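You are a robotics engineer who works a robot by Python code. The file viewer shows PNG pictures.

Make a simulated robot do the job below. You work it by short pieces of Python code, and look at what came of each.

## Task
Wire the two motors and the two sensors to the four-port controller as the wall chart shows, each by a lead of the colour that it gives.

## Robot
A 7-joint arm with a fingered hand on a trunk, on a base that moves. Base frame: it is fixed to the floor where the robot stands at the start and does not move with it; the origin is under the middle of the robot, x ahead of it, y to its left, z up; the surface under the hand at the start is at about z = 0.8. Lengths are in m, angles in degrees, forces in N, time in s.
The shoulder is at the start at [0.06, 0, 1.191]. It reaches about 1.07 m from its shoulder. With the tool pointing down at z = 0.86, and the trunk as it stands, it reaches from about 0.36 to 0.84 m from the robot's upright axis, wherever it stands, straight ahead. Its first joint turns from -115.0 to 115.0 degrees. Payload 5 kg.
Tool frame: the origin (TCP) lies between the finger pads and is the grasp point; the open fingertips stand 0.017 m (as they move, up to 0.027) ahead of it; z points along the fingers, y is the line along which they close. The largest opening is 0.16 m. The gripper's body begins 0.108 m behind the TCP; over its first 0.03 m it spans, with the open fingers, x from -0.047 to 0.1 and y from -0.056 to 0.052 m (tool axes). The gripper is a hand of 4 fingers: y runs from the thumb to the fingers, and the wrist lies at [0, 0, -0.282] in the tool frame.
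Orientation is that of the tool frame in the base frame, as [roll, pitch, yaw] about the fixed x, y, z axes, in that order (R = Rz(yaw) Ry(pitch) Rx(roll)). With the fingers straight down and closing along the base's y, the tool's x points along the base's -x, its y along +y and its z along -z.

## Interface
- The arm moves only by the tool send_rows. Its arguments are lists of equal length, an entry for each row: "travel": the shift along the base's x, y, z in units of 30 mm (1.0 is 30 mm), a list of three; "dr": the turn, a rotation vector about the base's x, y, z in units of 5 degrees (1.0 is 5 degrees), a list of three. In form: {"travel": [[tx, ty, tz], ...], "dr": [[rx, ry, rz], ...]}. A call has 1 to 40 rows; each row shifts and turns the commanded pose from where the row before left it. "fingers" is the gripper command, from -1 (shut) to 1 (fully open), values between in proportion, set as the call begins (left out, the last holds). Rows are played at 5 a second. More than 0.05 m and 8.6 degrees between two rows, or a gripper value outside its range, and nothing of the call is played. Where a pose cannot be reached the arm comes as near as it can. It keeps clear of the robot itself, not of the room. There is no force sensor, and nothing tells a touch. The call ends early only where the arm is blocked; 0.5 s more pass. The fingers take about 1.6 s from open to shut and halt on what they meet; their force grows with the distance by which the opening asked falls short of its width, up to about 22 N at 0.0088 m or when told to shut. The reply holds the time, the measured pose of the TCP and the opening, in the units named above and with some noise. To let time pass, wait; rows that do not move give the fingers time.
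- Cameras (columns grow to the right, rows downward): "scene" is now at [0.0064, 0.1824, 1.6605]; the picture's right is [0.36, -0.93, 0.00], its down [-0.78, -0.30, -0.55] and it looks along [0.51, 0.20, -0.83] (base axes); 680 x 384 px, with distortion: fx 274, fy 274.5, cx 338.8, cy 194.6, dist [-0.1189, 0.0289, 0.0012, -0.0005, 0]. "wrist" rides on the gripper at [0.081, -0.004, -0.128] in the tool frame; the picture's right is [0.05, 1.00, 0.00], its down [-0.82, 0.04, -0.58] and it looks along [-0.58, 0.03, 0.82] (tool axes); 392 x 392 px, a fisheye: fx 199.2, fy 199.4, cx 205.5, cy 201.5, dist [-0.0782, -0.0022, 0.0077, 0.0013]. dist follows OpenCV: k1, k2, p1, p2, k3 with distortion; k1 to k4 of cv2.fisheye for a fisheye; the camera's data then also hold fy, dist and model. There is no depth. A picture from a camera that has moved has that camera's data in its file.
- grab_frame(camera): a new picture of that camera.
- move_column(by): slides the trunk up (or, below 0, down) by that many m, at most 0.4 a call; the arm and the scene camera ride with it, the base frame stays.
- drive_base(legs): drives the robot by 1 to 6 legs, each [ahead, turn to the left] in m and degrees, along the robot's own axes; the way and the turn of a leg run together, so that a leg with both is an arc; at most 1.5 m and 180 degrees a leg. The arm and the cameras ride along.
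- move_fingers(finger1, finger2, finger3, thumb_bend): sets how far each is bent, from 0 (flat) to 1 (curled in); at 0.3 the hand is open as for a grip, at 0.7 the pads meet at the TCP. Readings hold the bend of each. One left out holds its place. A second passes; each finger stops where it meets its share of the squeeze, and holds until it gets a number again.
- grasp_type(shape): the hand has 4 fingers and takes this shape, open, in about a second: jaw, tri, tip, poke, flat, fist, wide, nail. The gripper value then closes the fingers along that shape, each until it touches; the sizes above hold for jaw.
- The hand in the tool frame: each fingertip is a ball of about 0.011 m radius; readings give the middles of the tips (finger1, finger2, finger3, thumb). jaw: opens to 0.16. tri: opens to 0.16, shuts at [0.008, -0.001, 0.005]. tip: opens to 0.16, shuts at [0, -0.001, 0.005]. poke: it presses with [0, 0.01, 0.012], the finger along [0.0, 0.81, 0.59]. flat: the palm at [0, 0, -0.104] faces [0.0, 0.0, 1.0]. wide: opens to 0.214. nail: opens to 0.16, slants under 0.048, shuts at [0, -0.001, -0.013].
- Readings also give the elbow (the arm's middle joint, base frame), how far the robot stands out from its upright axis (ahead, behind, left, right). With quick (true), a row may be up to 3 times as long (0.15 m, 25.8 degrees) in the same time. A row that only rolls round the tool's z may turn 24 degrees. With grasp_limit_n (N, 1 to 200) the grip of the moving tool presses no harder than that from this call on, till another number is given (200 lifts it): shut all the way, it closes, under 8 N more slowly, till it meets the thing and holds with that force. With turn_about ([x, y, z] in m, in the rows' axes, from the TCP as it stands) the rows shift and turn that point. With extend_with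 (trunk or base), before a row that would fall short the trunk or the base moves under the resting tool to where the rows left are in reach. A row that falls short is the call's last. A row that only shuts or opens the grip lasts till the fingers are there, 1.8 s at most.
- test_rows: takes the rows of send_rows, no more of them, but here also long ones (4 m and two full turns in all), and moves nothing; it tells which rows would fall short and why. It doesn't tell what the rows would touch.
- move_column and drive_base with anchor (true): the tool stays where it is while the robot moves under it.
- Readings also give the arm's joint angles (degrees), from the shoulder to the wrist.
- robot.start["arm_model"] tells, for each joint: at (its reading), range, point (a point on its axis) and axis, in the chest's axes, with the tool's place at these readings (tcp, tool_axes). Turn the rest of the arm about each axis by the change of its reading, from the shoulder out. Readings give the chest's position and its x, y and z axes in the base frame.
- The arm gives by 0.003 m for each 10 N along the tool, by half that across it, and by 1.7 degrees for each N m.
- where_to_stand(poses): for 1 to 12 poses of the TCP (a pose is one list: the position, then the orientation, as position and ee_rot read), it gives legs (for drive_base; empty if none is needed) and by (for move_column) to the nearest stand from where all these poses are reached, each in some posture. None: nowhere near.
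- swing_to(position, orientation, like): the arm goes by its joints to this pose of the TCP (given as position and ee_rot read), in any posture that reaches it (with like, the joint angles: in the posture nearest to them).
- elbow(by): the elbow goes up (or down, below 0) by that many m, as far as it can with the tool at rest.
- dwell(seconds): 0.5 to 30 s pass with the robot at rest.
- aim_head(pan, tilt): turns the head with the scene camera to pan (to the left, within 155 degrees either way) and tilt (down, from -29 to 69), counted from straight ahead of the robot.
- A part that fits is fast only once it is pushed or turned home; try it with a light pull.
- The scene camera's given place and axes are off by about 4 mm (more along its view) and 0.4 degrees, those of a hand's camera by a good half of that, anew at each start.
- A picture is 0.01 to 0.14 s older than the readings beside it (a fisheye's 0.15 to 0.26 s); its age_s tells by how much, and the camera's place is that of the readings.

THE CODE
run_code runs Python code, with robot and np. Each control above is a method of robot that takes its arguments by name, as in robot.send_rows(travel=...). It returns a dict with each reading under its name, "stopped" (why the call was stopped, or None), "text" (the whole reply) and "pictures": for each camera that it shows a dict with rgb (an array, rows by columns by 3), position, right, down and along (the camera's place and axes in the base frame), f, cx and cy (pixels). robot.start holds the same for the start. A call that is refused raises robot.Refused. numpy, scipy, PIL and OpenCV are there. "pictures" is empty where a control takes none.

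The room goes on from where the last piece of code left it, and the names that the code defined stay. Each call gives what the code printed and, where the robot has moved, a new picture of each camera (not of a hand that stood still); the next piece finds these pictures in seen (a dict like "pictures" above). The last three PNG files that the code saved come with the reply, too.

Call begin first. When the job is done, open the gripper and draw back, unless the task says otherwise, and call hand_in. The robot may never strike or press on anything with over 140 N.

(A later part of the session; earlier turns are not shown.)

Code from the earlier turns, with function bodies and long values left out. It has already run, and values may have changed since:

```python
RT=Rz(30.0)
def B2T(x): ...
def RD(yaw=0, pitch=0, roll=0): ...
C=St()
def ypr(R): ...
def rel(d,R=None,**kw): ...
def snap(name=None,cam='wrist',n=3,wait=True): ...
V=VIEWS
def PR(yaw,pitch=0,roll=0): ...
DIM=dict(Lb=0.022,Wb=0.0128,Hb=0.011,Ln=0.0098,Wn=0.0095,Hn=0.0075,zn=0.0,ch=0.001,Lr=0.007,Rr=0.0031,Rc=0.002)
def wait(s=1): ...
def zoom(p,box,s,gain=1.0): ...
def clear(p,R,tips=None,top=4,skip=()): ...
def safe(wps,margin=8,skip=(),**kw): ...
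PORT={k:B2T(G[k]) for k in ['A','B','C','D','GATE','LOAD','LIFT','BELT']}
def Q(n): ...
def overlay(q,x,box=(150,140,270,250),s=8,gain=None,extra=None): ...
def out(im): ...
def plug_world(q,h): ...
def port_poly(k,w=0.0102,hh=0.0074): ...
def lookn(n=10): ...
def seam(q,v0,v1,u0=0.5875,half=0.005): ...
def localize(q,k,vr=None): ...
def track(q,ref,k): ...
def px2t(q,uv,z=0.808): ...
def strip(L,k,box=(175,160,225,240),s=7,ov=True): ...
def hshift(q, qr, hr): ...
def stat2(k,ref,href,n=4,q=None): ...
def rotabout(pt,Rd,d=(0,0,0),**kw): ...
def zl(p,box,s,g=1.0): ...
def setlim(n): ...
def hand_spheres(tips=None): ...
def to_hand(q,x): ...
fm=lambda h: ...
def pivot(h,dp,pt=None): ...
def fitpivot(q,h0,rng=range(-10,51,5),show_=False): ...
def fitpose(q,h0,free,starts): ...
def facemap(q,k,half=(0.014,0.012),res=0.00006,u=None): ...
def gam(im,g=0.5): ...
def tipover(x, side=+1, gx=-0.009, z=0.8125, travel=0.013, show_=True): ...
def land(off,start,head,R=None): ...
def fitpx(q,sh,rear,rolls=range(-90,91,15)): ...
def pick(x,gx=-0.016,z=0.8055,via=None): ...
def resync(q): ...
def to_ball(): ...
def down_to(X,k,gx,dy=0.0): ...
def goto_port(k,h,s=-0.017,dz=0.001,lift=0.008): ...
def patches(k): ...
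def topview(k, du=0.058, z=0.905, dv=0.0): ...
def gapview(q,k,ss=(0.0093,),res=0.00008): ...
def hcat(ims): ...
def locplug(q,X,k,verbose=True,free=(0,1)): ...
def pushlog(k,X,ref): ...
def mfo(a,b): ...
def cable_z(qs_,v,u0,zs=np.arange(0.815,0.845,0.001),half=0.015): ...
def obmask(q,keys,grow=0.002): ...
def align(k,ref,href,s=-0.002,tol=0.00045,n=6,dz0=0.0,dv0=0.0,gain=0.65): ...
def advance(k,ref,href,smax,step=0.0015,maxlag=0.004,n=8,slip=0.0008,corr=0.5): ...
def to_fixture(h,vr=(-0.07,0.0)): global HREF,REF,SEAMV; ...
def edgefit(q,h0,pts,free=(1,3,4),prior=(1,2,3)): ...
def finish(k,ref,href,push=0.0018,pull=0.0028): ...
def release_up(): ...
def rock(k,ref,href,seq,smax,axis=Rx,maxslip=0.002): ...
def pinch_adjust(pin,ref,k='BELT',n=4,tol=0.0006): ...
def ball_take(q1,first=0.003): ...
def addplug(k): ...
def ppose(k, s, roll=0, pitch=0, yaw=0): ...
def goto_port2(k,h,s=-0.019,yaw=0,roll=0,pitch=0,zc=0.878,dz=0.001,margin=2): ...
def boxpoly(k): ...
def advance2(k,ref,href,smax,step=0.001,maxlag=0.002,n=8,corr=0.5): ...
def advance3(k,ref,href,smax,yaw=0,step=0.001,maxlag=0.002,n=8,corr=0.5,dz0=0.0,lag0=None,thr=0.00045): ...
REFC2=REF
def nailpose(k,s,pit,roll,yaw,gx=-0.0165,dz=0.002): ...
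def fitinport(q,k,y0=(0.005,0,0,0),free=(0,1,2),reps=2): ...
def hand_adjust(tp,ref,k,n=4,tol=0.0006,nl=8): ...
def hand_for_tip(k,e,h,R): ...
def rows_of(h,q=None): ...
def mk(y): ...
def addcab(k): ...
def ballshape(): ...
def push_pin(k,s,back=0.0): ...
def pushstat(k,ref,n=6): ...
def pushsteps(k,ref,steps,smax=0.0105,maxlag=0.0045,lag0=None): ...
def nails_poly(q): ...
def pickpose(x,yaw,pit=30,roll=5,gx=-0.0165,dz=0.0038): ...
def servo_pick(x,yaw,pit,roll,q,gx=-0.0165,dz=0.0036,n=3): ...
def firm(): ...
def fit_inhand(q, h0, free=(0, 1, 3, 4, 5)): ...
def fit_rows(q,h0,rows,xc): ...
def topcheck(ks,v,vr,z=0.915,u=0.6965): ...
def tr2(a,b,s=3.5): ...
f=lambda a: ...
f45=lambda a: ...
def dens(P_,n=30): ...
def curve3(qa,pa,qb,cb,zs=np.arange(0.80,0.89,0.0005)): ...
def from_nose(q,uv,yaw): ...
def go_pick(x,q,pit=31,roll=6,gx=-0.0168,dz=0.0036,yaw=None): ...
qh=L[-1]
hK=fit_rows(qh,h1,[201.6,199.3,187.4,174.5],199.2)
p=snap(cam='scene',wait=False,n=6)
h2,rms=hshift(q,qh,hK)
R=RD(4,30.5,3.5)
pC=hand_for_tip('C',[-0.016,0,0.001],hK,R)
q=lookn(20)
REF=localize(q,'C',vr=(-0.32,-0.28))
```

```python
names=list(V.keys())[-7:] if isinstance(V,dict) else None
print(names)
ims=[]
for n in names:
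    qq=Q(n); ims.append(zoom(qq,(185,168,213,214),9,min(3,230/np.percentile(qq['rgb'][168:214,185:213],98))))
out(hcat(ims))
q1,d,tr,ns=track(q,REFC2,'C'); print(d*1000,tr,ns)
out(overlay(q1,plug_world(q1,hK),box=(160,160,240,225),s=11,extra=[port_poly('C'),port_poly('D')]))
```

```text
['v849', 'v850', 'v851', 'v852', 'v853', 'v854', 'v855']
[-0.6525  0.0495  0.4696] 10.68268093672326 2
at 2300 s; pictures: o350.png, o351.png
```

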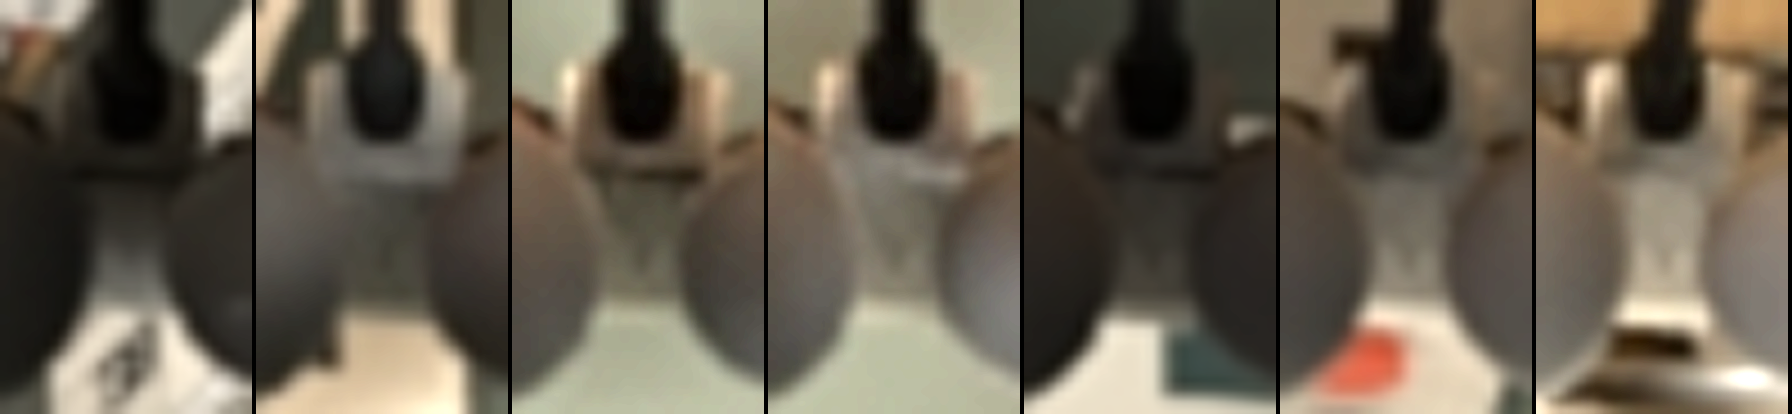

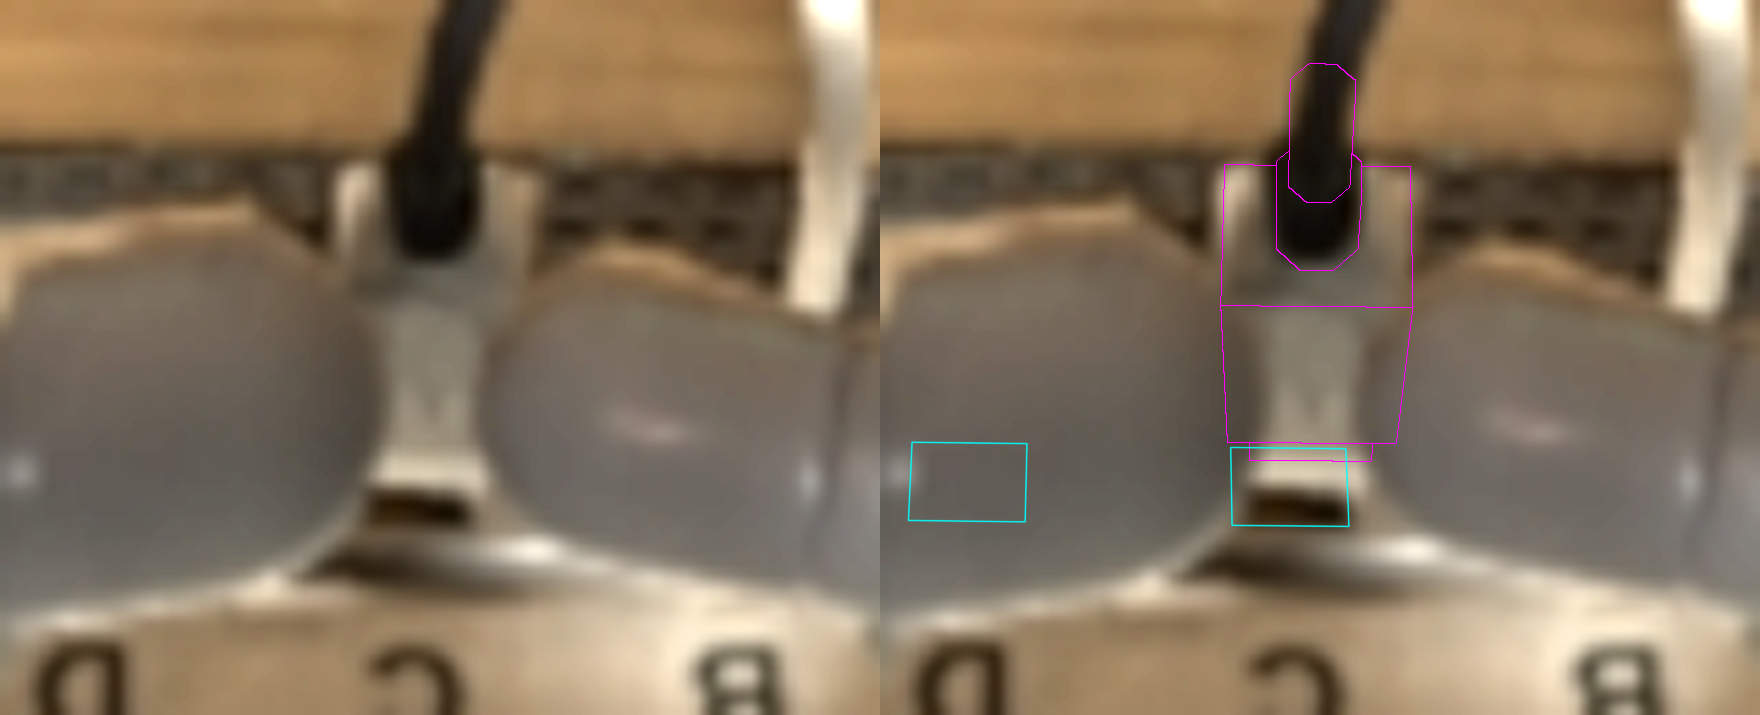

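```python
hK2=fit_rows(q1,hK,[203.5,200.9,187.5,174.7],198.9)
print(fm(plug_world(q1,hK2)))
out(overlay(q1,plug_world(q1,hK2),box=(180,165,220,215),s=16,extra=[port_poly('C')]))
def colprof(q,c0=197,c1=202,r0=170,r1=212):
    a=q['rgb'][r0:r1,c0:c1].astype(float).mean((1,2)); return ' '.join('%d:%d'%(r0+i,x) for i,x in enumerate(a))
for n in ['v850','v851','v852','v853','v855']: print(n,colprof(Q(n),r0=184))
print('qh',colprof(qh,r0=184))
```

```text
[ 12.9  -1.7  -9.1   0.  -27.6  -2. ] [-0.24  0.24 -0.25  0.26 -0.  ]
[ 651.5 -251.8  840.     4.4    3.1    1.9]
v850 184:45 185:53 186:55 187:52 188:42 189:36 190:35 191:35 192:35 193:34 194:33 195:34 196:34 197:34 198:35 199:35 200:35 201:42 202:53 203:68 204:86 205:92 206:93 207:95 208:96 209:99 210:102 211:106
v851 184:23 185:27 186:22 187:15 188:20 189:23 190:24 191:24 192:25 193:25 194:27 195:28 196:29 197:30 198:32 199:33 200:34 201:42 202:51 203:57 204:55 205:54 206:55 207:55 208:56 209:57 210:57 211:58
v852 184:32 185:41 186:42 187:41 188:37 189:35 190:35 191:35 192:35 193:34 194:34 195:34 196:36 197:38 198:39 199:41 200:41 201:49 202:58 203:62 204:61 205:60 206:60 207:60 208:60 209:60 210:60 211:60
v853 184:35 185:37 186:31 187:28 188:37 189:41 190:41 191:42 192:43 193:44 194:45 195:46 196:50 197:53 198:55 199:57 200:58 201:72 202:89 203:117 204:155 205:162 206:159 207:158 208:158 209:158 210:158 211:166
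v855 184:35 185:39 186:40 187:44 188:50 189:52 190:53 191:54 192:54 193:55 194:55 195:55 196:57 197:59 198:61 199:62 200:64 201:73 202:84 203:83 204:51 205:20 206:9 207:18 208:36 209:44 210:41 211:32
qh 184:9 185:13 186:12 187:19 188:40 189:53 190:62 191:78 192:108 193:129 194:138 195:140 196:141 197:142 198:143 199:152 200:168 201:142 202:98 203:62 204:56 205:56 206:56 207:54 208:53 209:52 210:51 211:50
at 2300 s; pictures: o352.png
```

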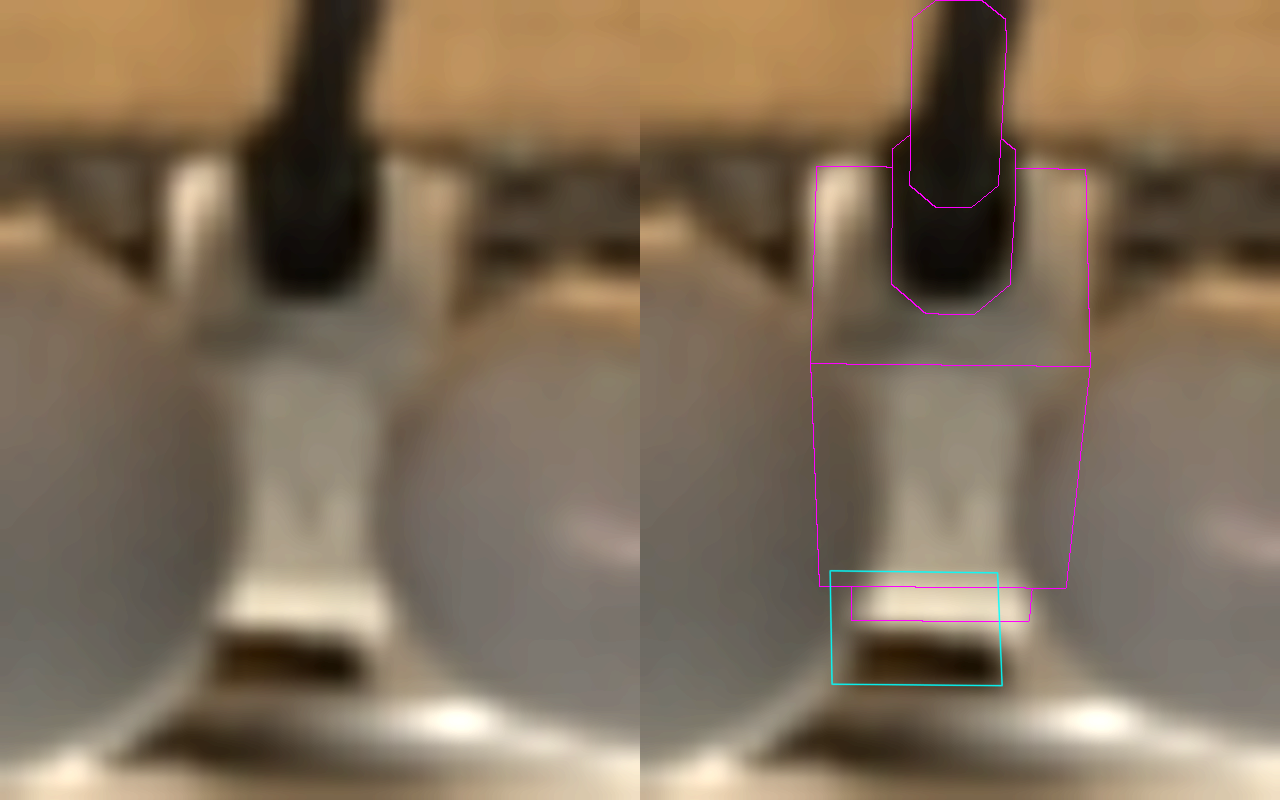

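```python
hK2=fit_rows(q1,hK,[203.3,200.8,187.5,174.7],198.9)
for ang in [(3,28,3),(4,28,3),(3,29,3),(4,29,3),(5,29,3),(4,29,2),(4,30,3),(5,30,4),(4,29,4)]:
    R=RD(*ang); print(ang,[clear(hand_for_tip('C',[s,0,0],hK2,R),R,top=3) for s in (0.0045,0.0093)])
```

```text
[ 12.8  -1.7  -9.2   0.  -27.9  -2. ] [-0.22  0.22 -0.23  0.24 -0.  ]
(3, 28, 3) [[(-0.5, 'f3', 'LIFTlab'), (2.6, 'f2', 'plugB'), (3.9, 'f2tip', 'plugB')], [(-5.3, 'f3', 'LIFTlab'), (1.1, 'f2', 'plugB'), (3.2, 'f2tip', 'plugB')]]
(4, 28, 3) [[(1.6, 'f3', 'LIFTlab'), (2.9, 'f2', 'plugB'), (4.4, 'f2tip', 'plugB')], [(-3.2, 'f3', 'LIFTlab'), (1.3, 'f2', 'plugB'), (3.6, 'f2tip', 'plugB')]]
(3, 29, 3) [[(-0.0, 'f3', 'LIFTlab'), (2.3, 'f2', 'plugB'), (3.7, 'f2tip', 'plugB')], [(-4.8, 'f3', 'LIFTlab'), (0.6, 'f2', 'plugB'), (2.9, 'f2tip', 'plugB')]]
(4, 29, 3) [[(2.1, 'f3', 'LIFTlab'), (2.6, 'f2', 'plugB'), (4.2, 'f2tip', 'plugB')], [(-2.7, 'f3', 'LIFTlab'), (0.8, 'f2', 'plugB'), (3.3, 'f2tip', 'plugB')]]
(5, 29, 3) [[(2.9, 'f2', 'plugB'), (4.3, 'f3', 'LIFTlab'), (4.6, 'f2tip', 'plugB')], [(-0.5, 'f3', 'LIFTlab'), (1.1, 'f2', 'plugB'), (3.8, 'f2tip', 'plugB')]]
(4, 29, 2) [[(2.2, 'f2', 'plugB'), (2.2, 'f3', 'LIFTlab'), (3.9, 'f2tip', 'plugB')], [(-2.6, 'f3', 'LIFTlab'), (0.4, 'f2', 'plugB'), (3.0, 'f2tip', 'plugB')]]
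(4, 30, 3) [[(2.3, 'f2', 'plugB'), (2.6, 'f3', 'LIFTlab'), (3.9, 'f2tip', 'plugB')], [(-2.2, 'f3', 'LIFTlab'), (0.4, 'f2', 'plugB'), (3.0, 'f2tip', 'plugB')]]
(5, 30, 4) [[(3.0, 'f2', 'plugB'), (4.7, 'f2tip', 'plugB'), (4.9, 'f3', 'LIFTlab')], [(0.2, 'f3', 'LIFTlab'), (1.0, 'f2', 'plugB'), (3.8, 'f2tip', 'plugB')]]
(4, 29, 4) [[(2.3, 'f3', 'LIFTlab'), (2.9, 'f2', 'plugB'), (4.4, 'f2tip', 'plugB')], [(-2.4, 'f3', 'LIFTlab'), (1.3, 'f2', 'plugB'), (3.6, 'f2tip', 'plugB')]]
at 2300 s; pictures: none, as the robot has not moved
```

```python
REF=q1; HREF=(q1,hK2)
R=RD(3,28.5,2.5)
pC=hand_for_tip('C',[-0.012,0,0.0005],hK2,R)
safe([(pC,R,0.002)],margin=3); wait(0.5)
q=lookn(14); REF,d,tr,ns=track(q,REFC2,'C'); print(d*1000,tr)
HREF=(REF,hK2)
L=align('C',REF,HREF,s=-0.003)
q,h2,e=L[-1]; print(fm(plug_world(q,h2)))
out(hcat([overlay(REF,plug_world(REF,hK2),box=(180,165,220,215),s=11,extra=[port_poly('C')]),overlay(q,plug_world(q,h2),box=(180,165,220,215),s=11,extra=[port_poly('C')])]))
```

```text
clear [(5.4, 'f2', 'cabB'), (8.4, 'f2tip', 'cabB')]
t 2301.0 uvz [ 0.6405 -0.251   0.8377] ypr [ 3.6 28.8  2.5] cmd [ 0.6413 -0.2504  0.8385] w 0.1201 J [17.9, 51.1, 24.4, 107.5, 18.0, 3.0, -147.9] stop None
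w 0.1201 bend [0.09, 0.74, 0.0, 0.6] tips [[0.0296, 0.1151, -0.0073], [-0.0005, 0.012, -0.012], [-0.0298, 0.1245, -0.0152], [0.0005, -0.0155, -0.0127]]
[-0.5874  0.2245  1.2612] 10.681658548654127
s -13.7 dv -0.0 dz 1.3 | h [12.8 -1.7] 1.2 | lag [-1.7 -0.2  0.7] | trk [-0.6  0.2  1.3] 0.7 w 0.1201
s -7.6 dv -0.1 dz -0.7 | h [12.8 -1.7] 6.2 | lag [-1.5 -0.4 -0.4] | trk [-0.4 -0.3 -0.3] 3.8 w 0.1201
s -3.0 dv -1.2 dz -0.4 | h [12.8 -1.8] 9.8 | lag [-1.6 -1.3 -0.6] | trk [-0.9 -0.2 -0.3] 7.4 w 0.1201
s -3.6 dv 0.6 dz 1.1 | h [12.9 -1.8] 9.8 | lag [-2.2 -0.4  0.6] | trk [-0.2 -0.6  0.3] 7.9 w 0.1201
s -3.5 dv 0.6 dz 0.9 | h [12.9 -1.7] 9.6 | lag [-2.1 -0.   1.1] | trk [-0.1 -0.7  0. ] 7.9 w 0.1201
s -3.4 dv 0.6 dz -0.4 | h [12.8 -1.8] 9.8 | lag [-2.   0.5  0.5] | trk [ 0.4  0.6 -0.5] 7.2 w 0.1201
s -3.4 dv 0.6 dz -0.3 | h [12.9 -1.8] 9.8 | lag [-2.   0.8  0.3] | trk [ 0.3  0.6 -0.5] 7.2 w 0.1201
[ 665.7 -250.8  835.7    3.5    0.8    0.5]
at 2309 s; pictures: scene, wrist, o353.png
```

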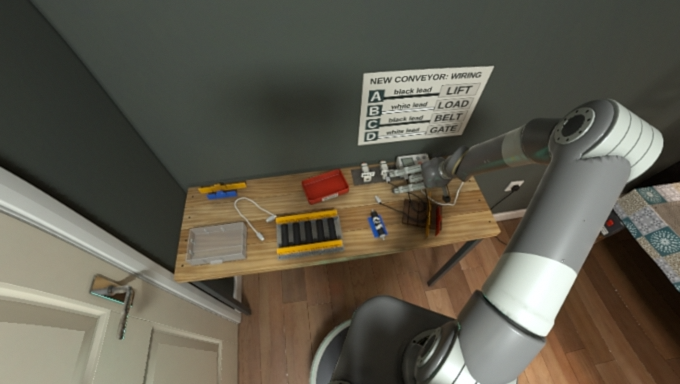

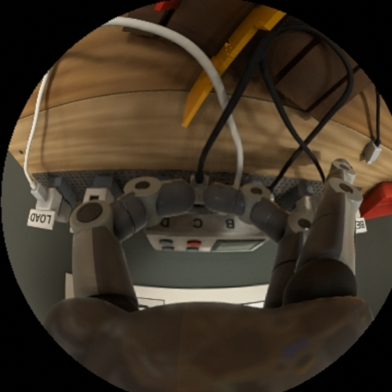

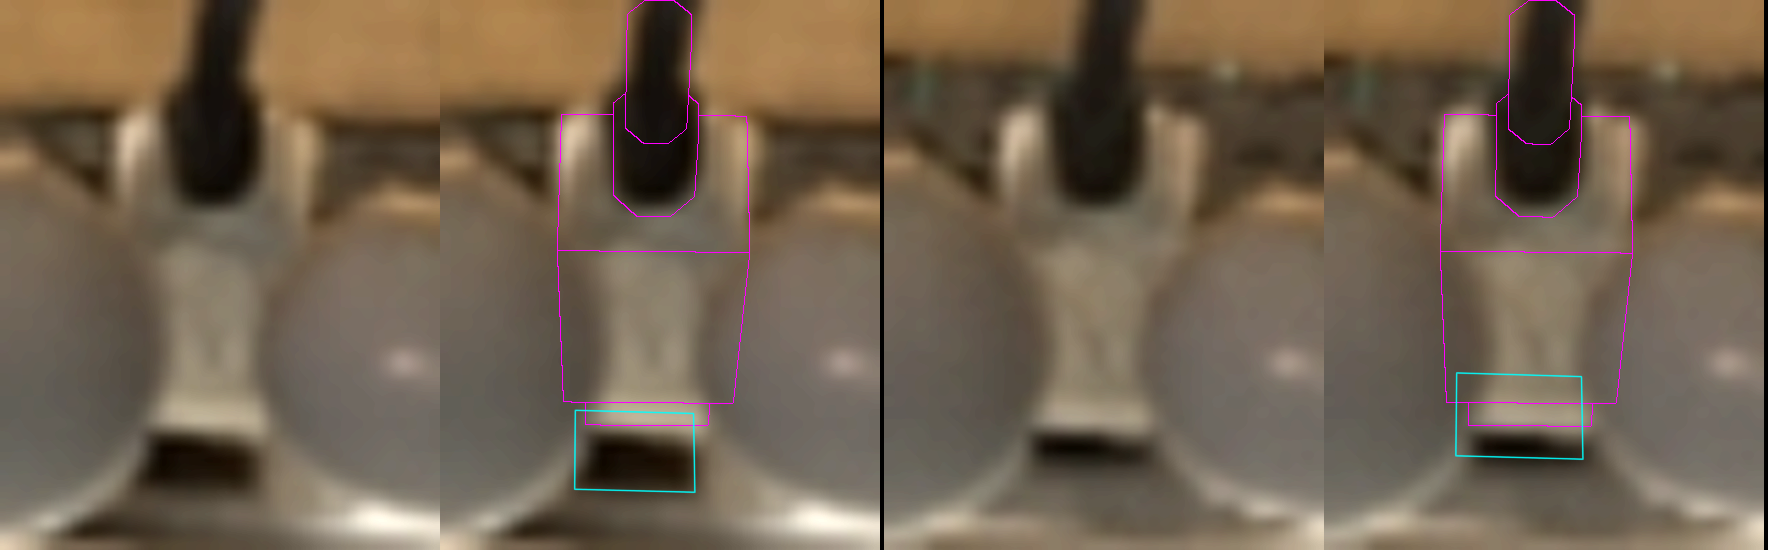

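```python
rel([0.001,-0.0006,0],step=0.002,verbose=False); q,h2,e=stat2('C',REF,HREF)
lag0=(q['hand'][0]-B2T(C.p))[0]
L=advance3('C',REF,HREF,0.0055,n=8,thr=0.00035)
out(strip(L[-5:],'C'))
```

```text
s -1.5 dv -0.9 dz -0.3 | h [12.9 -1.7] 10.6 | lag [-1.2 -0.2  0.3] | trk [-0.4 -0.2  0.6] 8.0 w 0.1201
s -1.4 dv -0.9 dz -0.3 | h [12.9 -1.7] 10.3 | lag [-1.1 -0.2  0.2] | trk [-0.3 -0.1  0.5] 8.0 w 0.1201
s -1.4 dv -0.9 dz -0.3 | h [12.9 -1.7] 10.7 | lag [-2.1 -0.7  0.2] | trk [-0.4 -0.2  0.5] 8.0 w 0.1201
s -0.9 dv -0.6 dz -0.1 | h [12.8 -1.7] 10.9 | lag [-2.5 -0.7  0.5] | trk [-0.5  0.5  0.4] 8.3 w 0.1201
s -0.5 dv -0.4 dz 0.2 | h [12.8 -1.8] 11.7 | lag [-3.2 -0.8  0.8] | trk [-0.6  0.9  0.7] 8.4 w 0.1201
lag
at 2313 s; pictures: scene, wrist, o354.png
```

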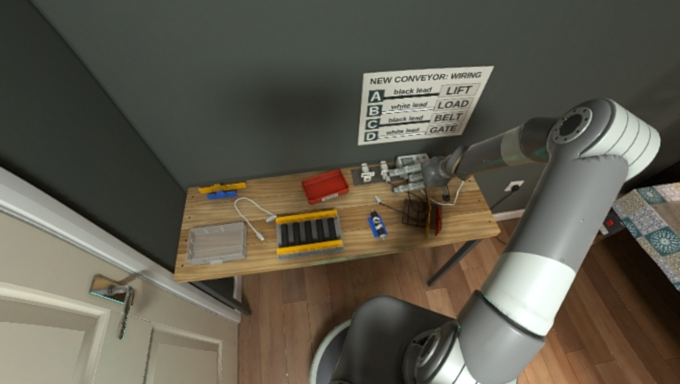

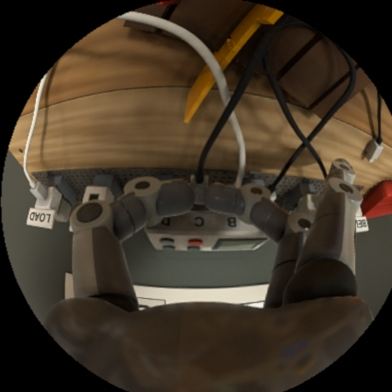

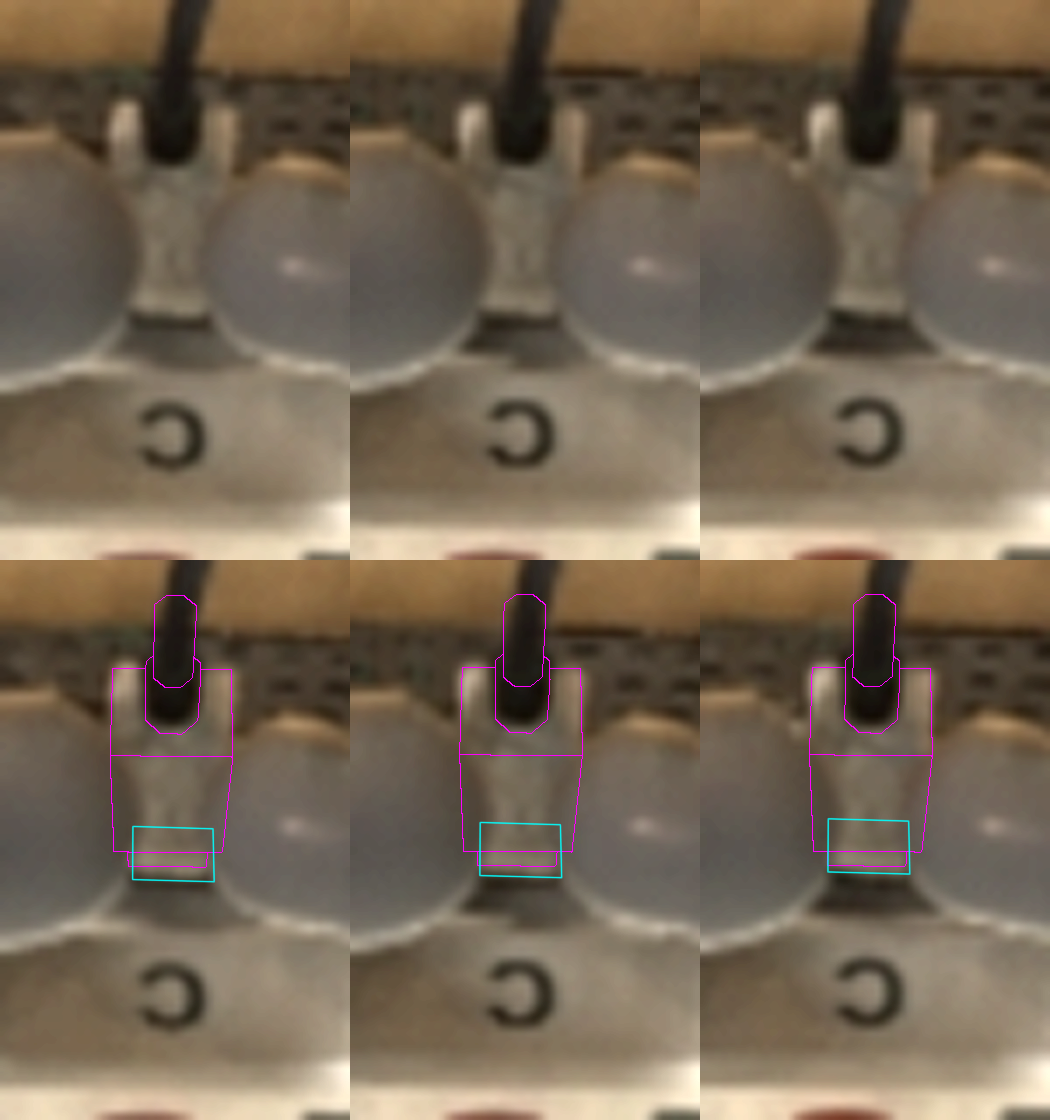

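```python
L0=[L[-1]]
rel([-0.0003,0,-0.0009],step=0.002,verbose=False); L0.append(stat2('C',REF,HREF,n=8))
rel([0.001,0,-0.0003],step=0.002,verbose=False); L0.append(stat2('C',REF,HREF,n=8))
rel([0.001,0,0],step=0.002,verbose=False); L0.append(stat2('C',REF,HREF,n=8))
out(strip(L0,'C',box=(183,168,217,218),s=12))
```

```text
s -0.7 dv -0.3 dz -0.5 | h [12.6 -1.7] 10.5 | lag [-2.8 -0.7  1. ] | trk [-0.6  0.9  0.6] 8.1 w 0.1201
s -0.6 dv -0.3 dz -0.7 | h [12.7 -1.7] 11.0 | lag [-3.7 -0.7  1.1] | trk [-0.6  0.1  0.4] 8.0 w 0.12
s -0.4 dv -0.1 dz -0.3 | h [12.7 -1.7] 11.8 | lag [-4.6 -0.6  1.6] | trk [-0.8 -0.5  1. ] 8.4 w 0.12
at 2316 s; pictures: scene, wrist, o355.png
```

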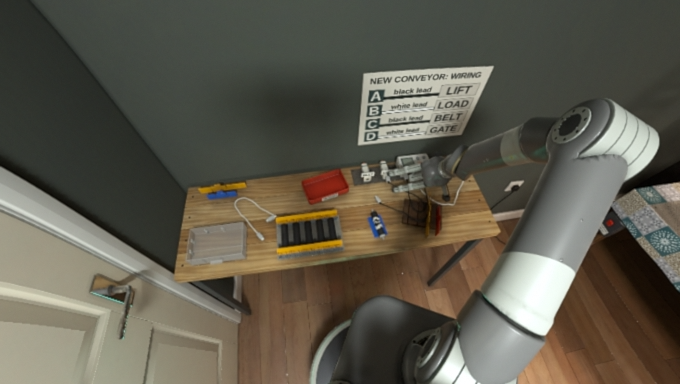

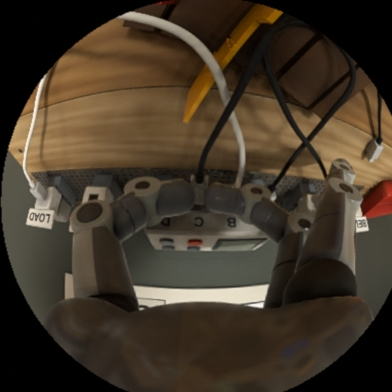

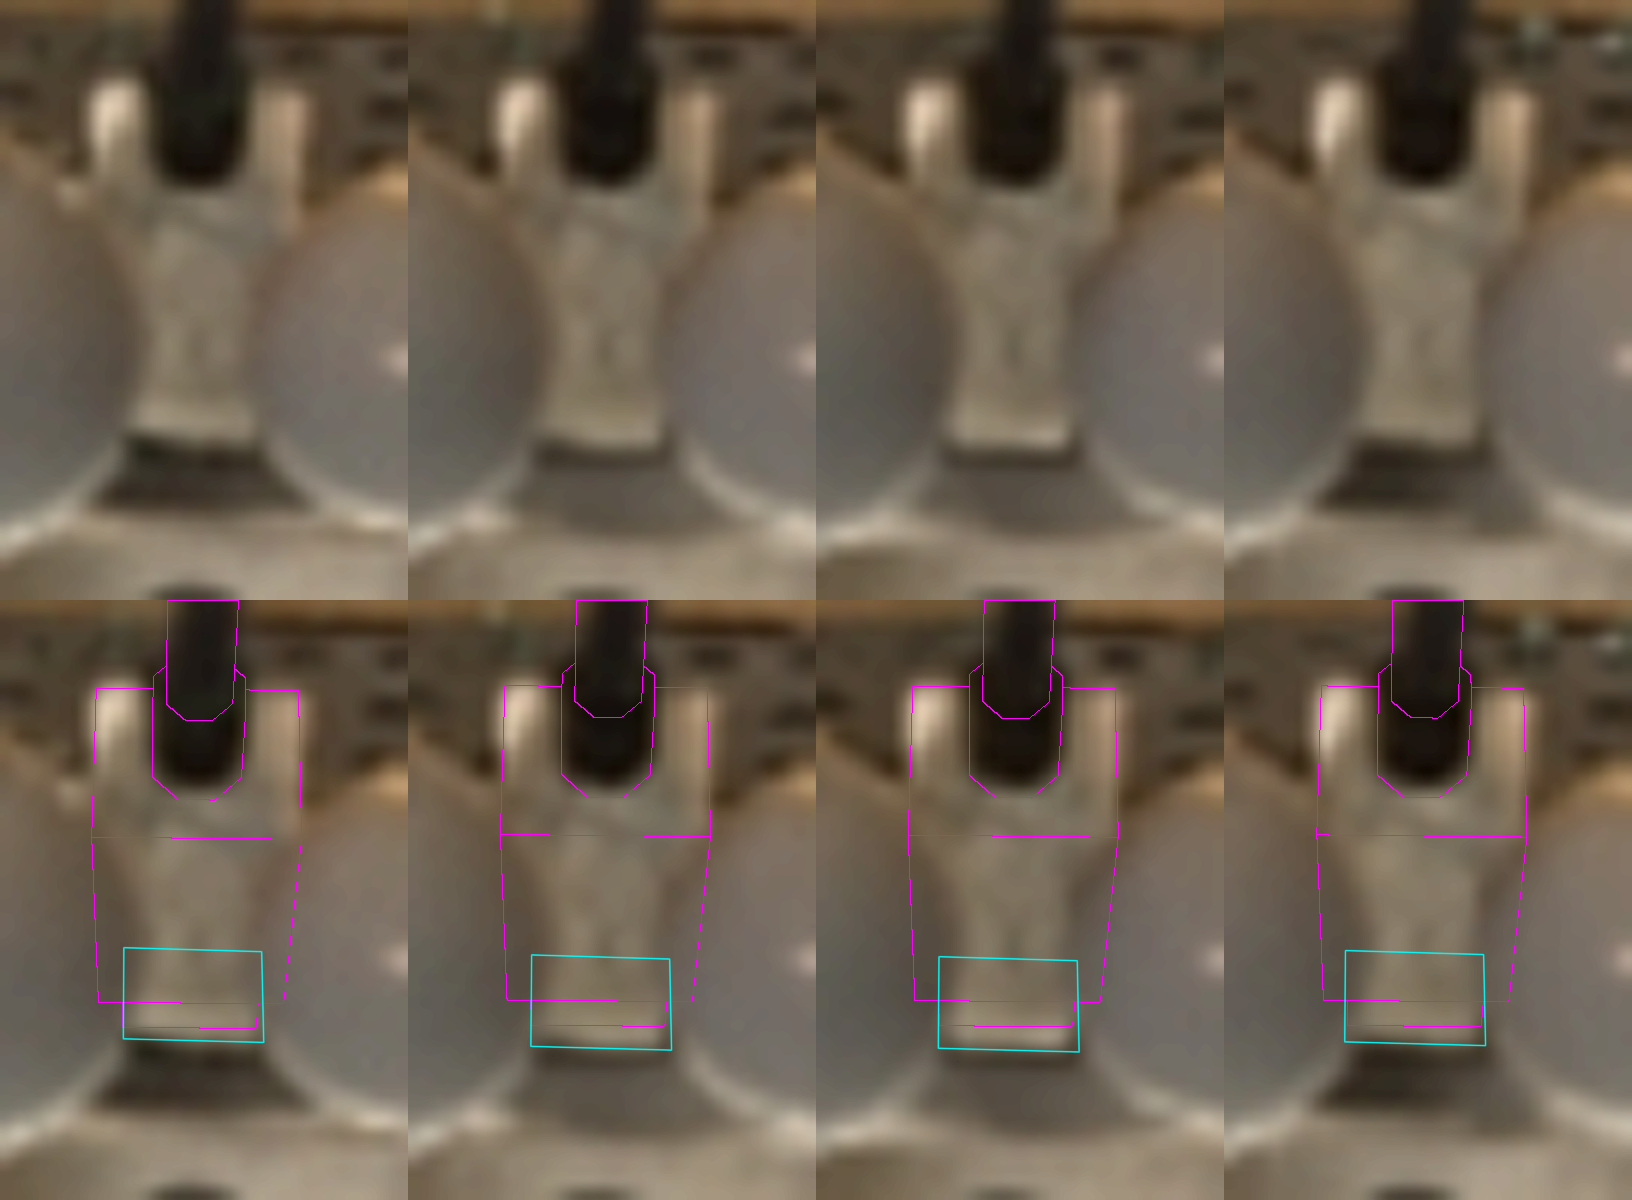

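```python
print(DIM); print((port_poly('C')-PORT['C'])*1e3)
rel([-0.005,0,0.001],step=0.002,verbose=False); a=stat2('C',REF,HREF,n=10)
rel([-0.004,0,0],step=0.002,verbose=False); b=stat2('C',REF,HREF,n=16)
print(colprof(a[0],r0=184)); print(colprof(b[0],r0=184))
out(strip([a,b],'C',box=(183,168,217,218),s=14))
```

```text
{'Lb': 0.022, 'Wb': 0.0126, 'Hb': 0.0108, 'Ln': 0.0093, 'Wn': 0.0095, 'Hn': 0.0066, 'zn': 0.0, 'ch': 0.0012, 'Lr': 0.0076, 'Rr': 0.0028, 'Rc': 0.002}
[[ 0.   5.1  3.7]
 [ 0.   5.1 -3.7]
 [ 0.  -5.1 -3.7]
 [ 0.  -5.1  3.7]]
s -2.6 dv 0.1 dz -1.5 | h [12.6 -1.7] 9.9 | lag [-1.7 -0.3 -0.6] | trk [ 0.1 -0.  -0. ] 7.3 w 0.12
s -5.9 dv 0.8 dz -0.4 | h [12.6 -1.7] 9.2 | lag [-1.   0.3  0.5] | trk [-0.5 -0.3  0.4] 5.7 w 0.12
184:43 185:44 186:43 187:46 188:50 189:50 190:50 191:50 192:49 193:49 194:49 195:49 196:49 197:48 198:48 199:47 200:48 201:52 202:56 203:56 204:44 205:23 206:10 207:18 208:26 209:30 210:33 211:34
184:42 185:44 186:42 187:45 188:48 189:49 190:48 191:48 192:48 193:47 194:47 195:46 196:46 197:45 198:44 199:44 200:44 201:46 202:49 203:47 204:36 205:18 206:6 207:9 208:21 209:27 210:33 211:36
at 2319 s; pictures: scene, wrist, o356.png
```

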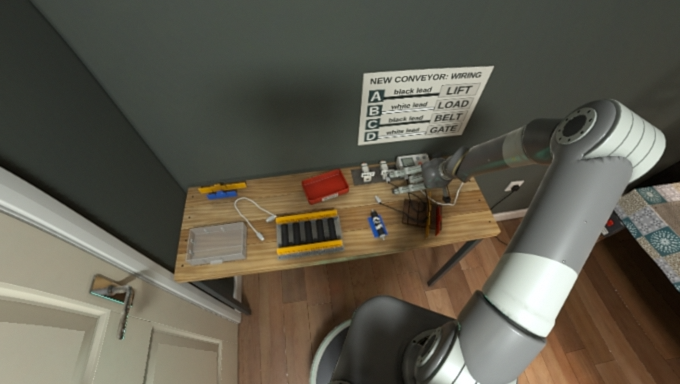

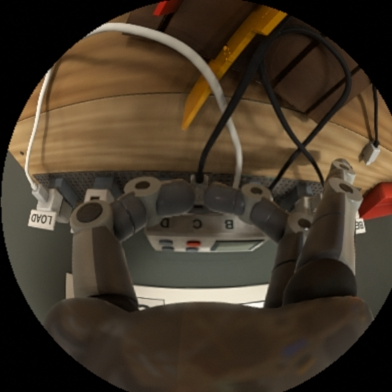

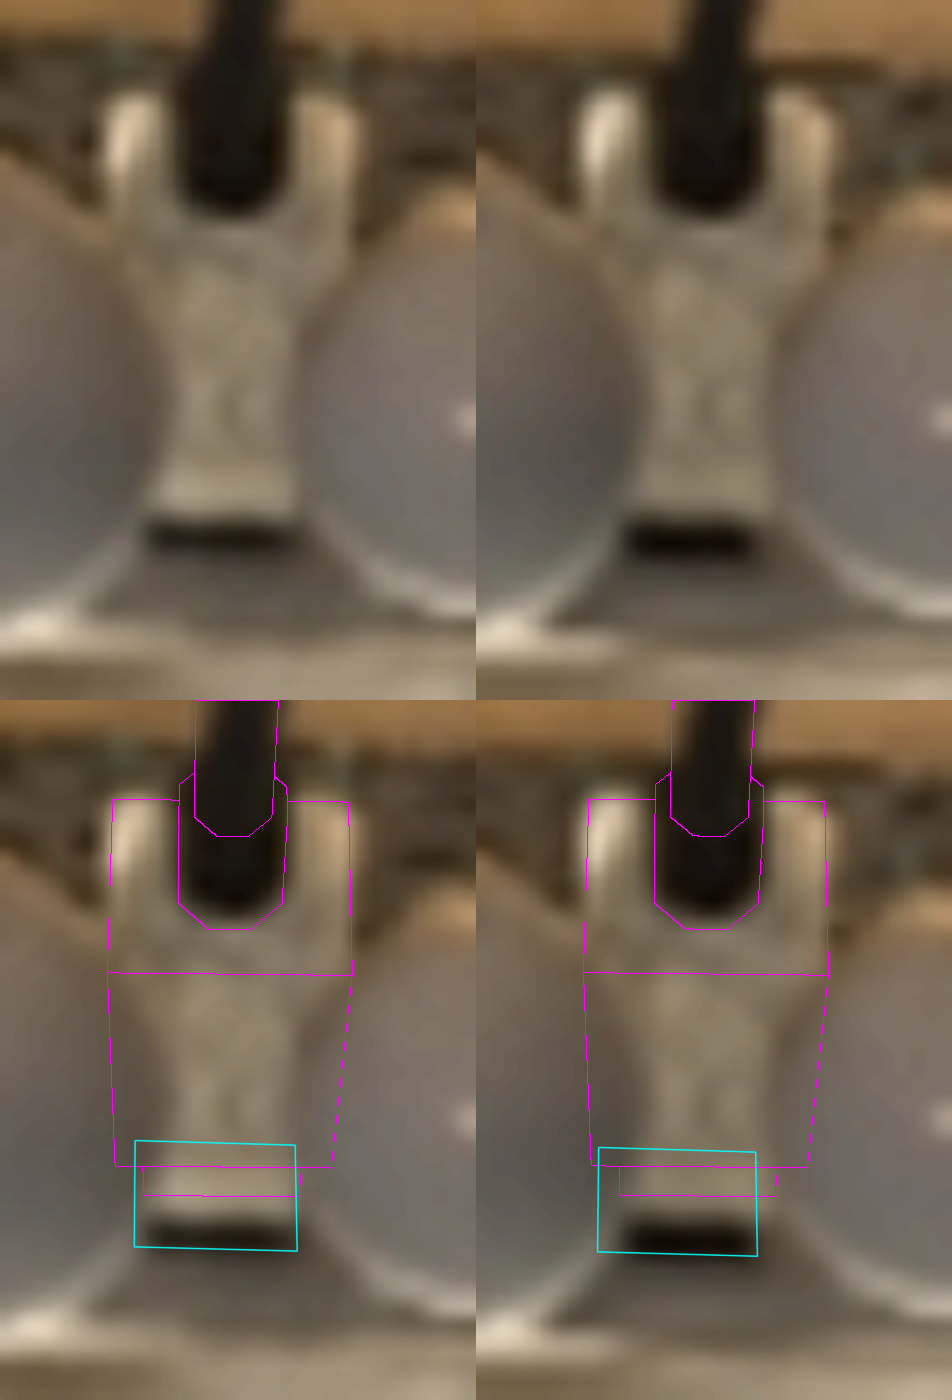

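```python
qb=b[0]
hK3=fit_rows(qb,b[1],[203.9,201.5,187.4,174.4],199.1); hK3[5]=-1
HREF=(qb,hK3)
tip=plug_world(qb,hK3); tipp=tip[:3]+PR(*tip[3:6])@[DIM['Ln'],0,0]
R=RD(2.5,27,1.5); p=B2T(C.p); Rn=RT.T@C.R
pt=tipp+(p-qb['hand'][0])
rotabout(pt,R@Rn.T,dstep=1,step=0.002); print(ypr(RT.T@C.R))
print([clear(hand_for_tip('C',[s,0,0],hK3,R),R,top=3) for s in (0.002,0.0045)])
L=align('C',REF,HREF,s=-0.0025,tol=0.0004)
q,h2,e=L[-1]; print(fm(plug_world(q,h2)))
out(strip(L,'C',box=(183,168,217,218),s=14))
```

```text
[ 12.9  -1.6  -8.5   0.  -26.4  -2. ] [-0.11 -0.02 -0.36  0.52 -0.  ]
[ 2.5 27.   1.5]
[[(0.2, 'f3', 'LIFTlab'), (2.0, 'f2', 'plugB'), (3.5, 'f2', 'cabB')], [(-2.3, 'f3', 'LIFTlab'), (0.5, 'f2', 'plugB'), (2.8, 'f2tip', 'plugB')]]
s -6.3 dv 1.1 dz 1.1 | h [13.  -1.6] 4.8 | lag [-1.4  0.7  1.1] | trk [-0.4  0.1  0. ] 9.5 w 0.12
s -2.5 dv 0.6 dz 0.1 | h [12.8 -1.6] 5.1 | lag [-1.2  0.8  0.8] | trk [0.  0.8 0.9] 9.6 w 0.12
s -2.5 dv 0.6 dz -1.0 | h [12.9 -1.5] 6.9 | lag [-1.3  1.3 -0.3] | trk [-0.   1.3  0.9] 8.6 w 0.12
s -2.6 dv 0.5 dz -0.2 | h [12.8 -1.7] 6.2 | lag [-1.4  1.7 -0.2] | trk [-0.6  1.3  0.8] 8.7 w 0.12
s -2.5 dv -0.1 dz 0.5 | h [12.7 -1.6] 5.5 | lag [-1.2  1.4  0.7] | trk [0.2 0.9 1.2] 8.8 w 0.12
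s -2.4 dv -0.1 dz 0.0 | h [12.8 -1.6] 5.1 | lag [-1.1  1.3  0.5] | trk [0.7 0.5 0.5] 8.2 w 0.12
[ 666.6 -251.3  836.     2.8    0.9    0.7]
at 2325 s; pictures: scene, wrist, o357.png
```

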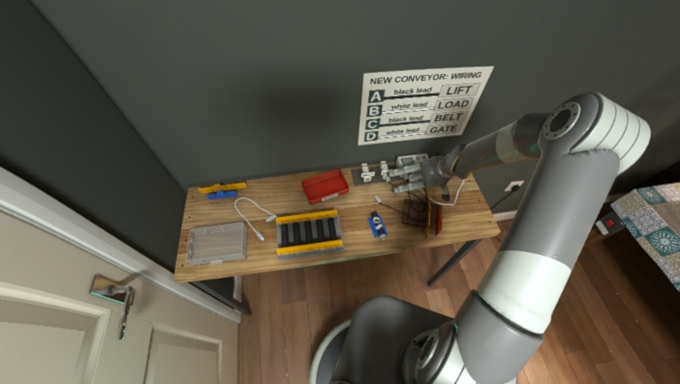

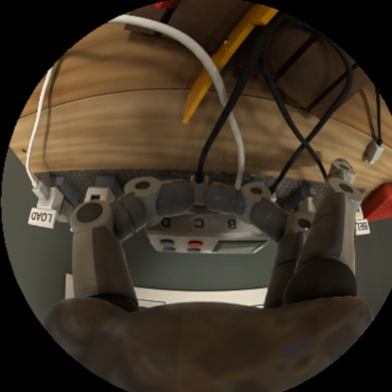

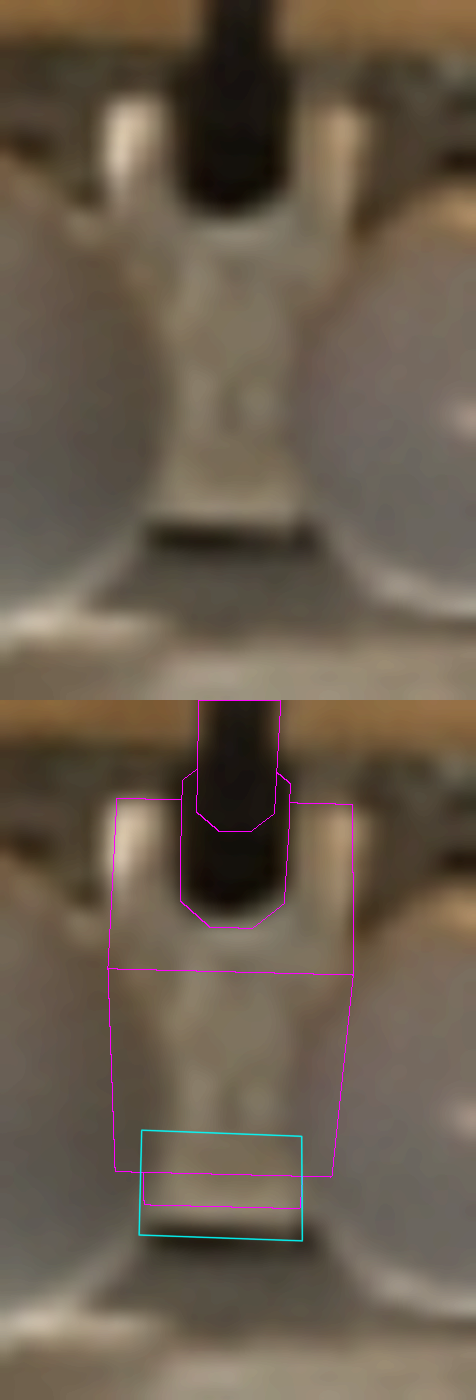

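```python
pt=PORT['C']+[-0.0025,0,0]+(B2T(C.p)-q['hand'][0])
R=RD(4.5,27,2); rotabout(pt,R@(RT.T@C.R).T,dstep=1,step=0.002)
print([clear(hand_for_tip('C',[s,0,0],hK3,R),R,top=3) for s in (0.002,0.0045)])
L=align('C',REF,HREF,s=-0.0025,tol=0.0004,dz0=-0.0002)
q,h2,e=L[-1]; print(fm(plug_world(q,h2))); lag0=(q['hand'][0]-B2T(C.p))[0]
L+=advance3('C',REF,HREF,0.0045,n=8,thr=0.00035,dz0=-0.0002,maxlag=0.0022)
out(strip(L[-5:],'C',box=(183,168,217,218),s=11))
```

```text
[[(2.9, 'f2', 'plugB'), (4.3, 'f2', 'cabB'), (4.5, 'f3', 'LIFTlab')], [(1.4, 'f2', 'plugB'), (2.0, 'f3', 'LIFTlab'), (4.0, 'f2tip', 'plugB')]]
s -2.5 dv -2.6 dz -1.0 | h [12.8 -1.6] 4.7 | lag [-1.3 -1.1 -0.6] | trk [ 0.1 -1.6 -0.3] 8.6 w 0.12
s -2.6 dv -1.1 dz -0.4 | h [12.8 -1.6] 5.4 | lag [-1.4 -1.3 -0.5] | trk [-0.3 -0.2 -0. ] 8.3 w 0.12
s -2.7 dv -0.7 dz -0.3 | h [12.8 -1.6] 5.6 | lag [-1.4 -1.6 -0.4] | trk [-0.3 -0.  -0. ] 8.1 w 0.12
s -2.6 dv -0.1 dz 0.4 | h [12.7 -1.7] 4.5 | lag [-1.3 -1.4  0.3] | trk [0.2 0.1 0.5] 9.1 w 0.12
s -2.6 dv -0.1 dz 0.5 | h [12.8 -1.7] 4.8 | lag [-1.3 -1.4  0.8] | trk [0.1 0.1 0.5] 9.1 w 0.12
s -2.5 dv 0.0 dz -0.0 | h [12.8 -1.7] 4.7 | lag [-1.2 -1.2  0.7] | trk [-0.1  0.4  0.2] 8.6 w 0.12
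[ 666.6 -251.5  835.9    4.4    1.     1.1]
s -2.5 dv 0.0 dz -0.0 | h [12.8 -1.6] 4.6 | lag [-1.2 -1.2  0.7] | trk [-0.1  0.4  0.2] 8.6 w 0.12
s -2.6 dv 0.0 dz -0.0 | h [12.7 -1.7] 4.6 | lag [-2.2 -1.2  0.7] | trk [-0.2  0.3  0.2] 8.6 w 0.12
s -1.9 dv 0.4 dz 0.1 | h [12.8 -1.6] 5.1 | lag [-2.6 -1.   0.9] | trk [-0.1  0.2  1. ] 8.5 w 0.12
s -1.1 dv 0.3 dz 0.2 | h [12.9 -1.6] 5.2 | lag [-2.9 -1.   1.1] | trk [-1.  -0.   0.9] 9.1 w 0.12
s -0.7 dv 0.3 dz 0.4 | h [12.8 -1.6] 5.7 | lag [-3.5 -0.9  1.5] | trk [-1. -0.  1.] 9.4 w 0.12
lag
at 2336 s; pictures: scene, wrist, o358.png
```

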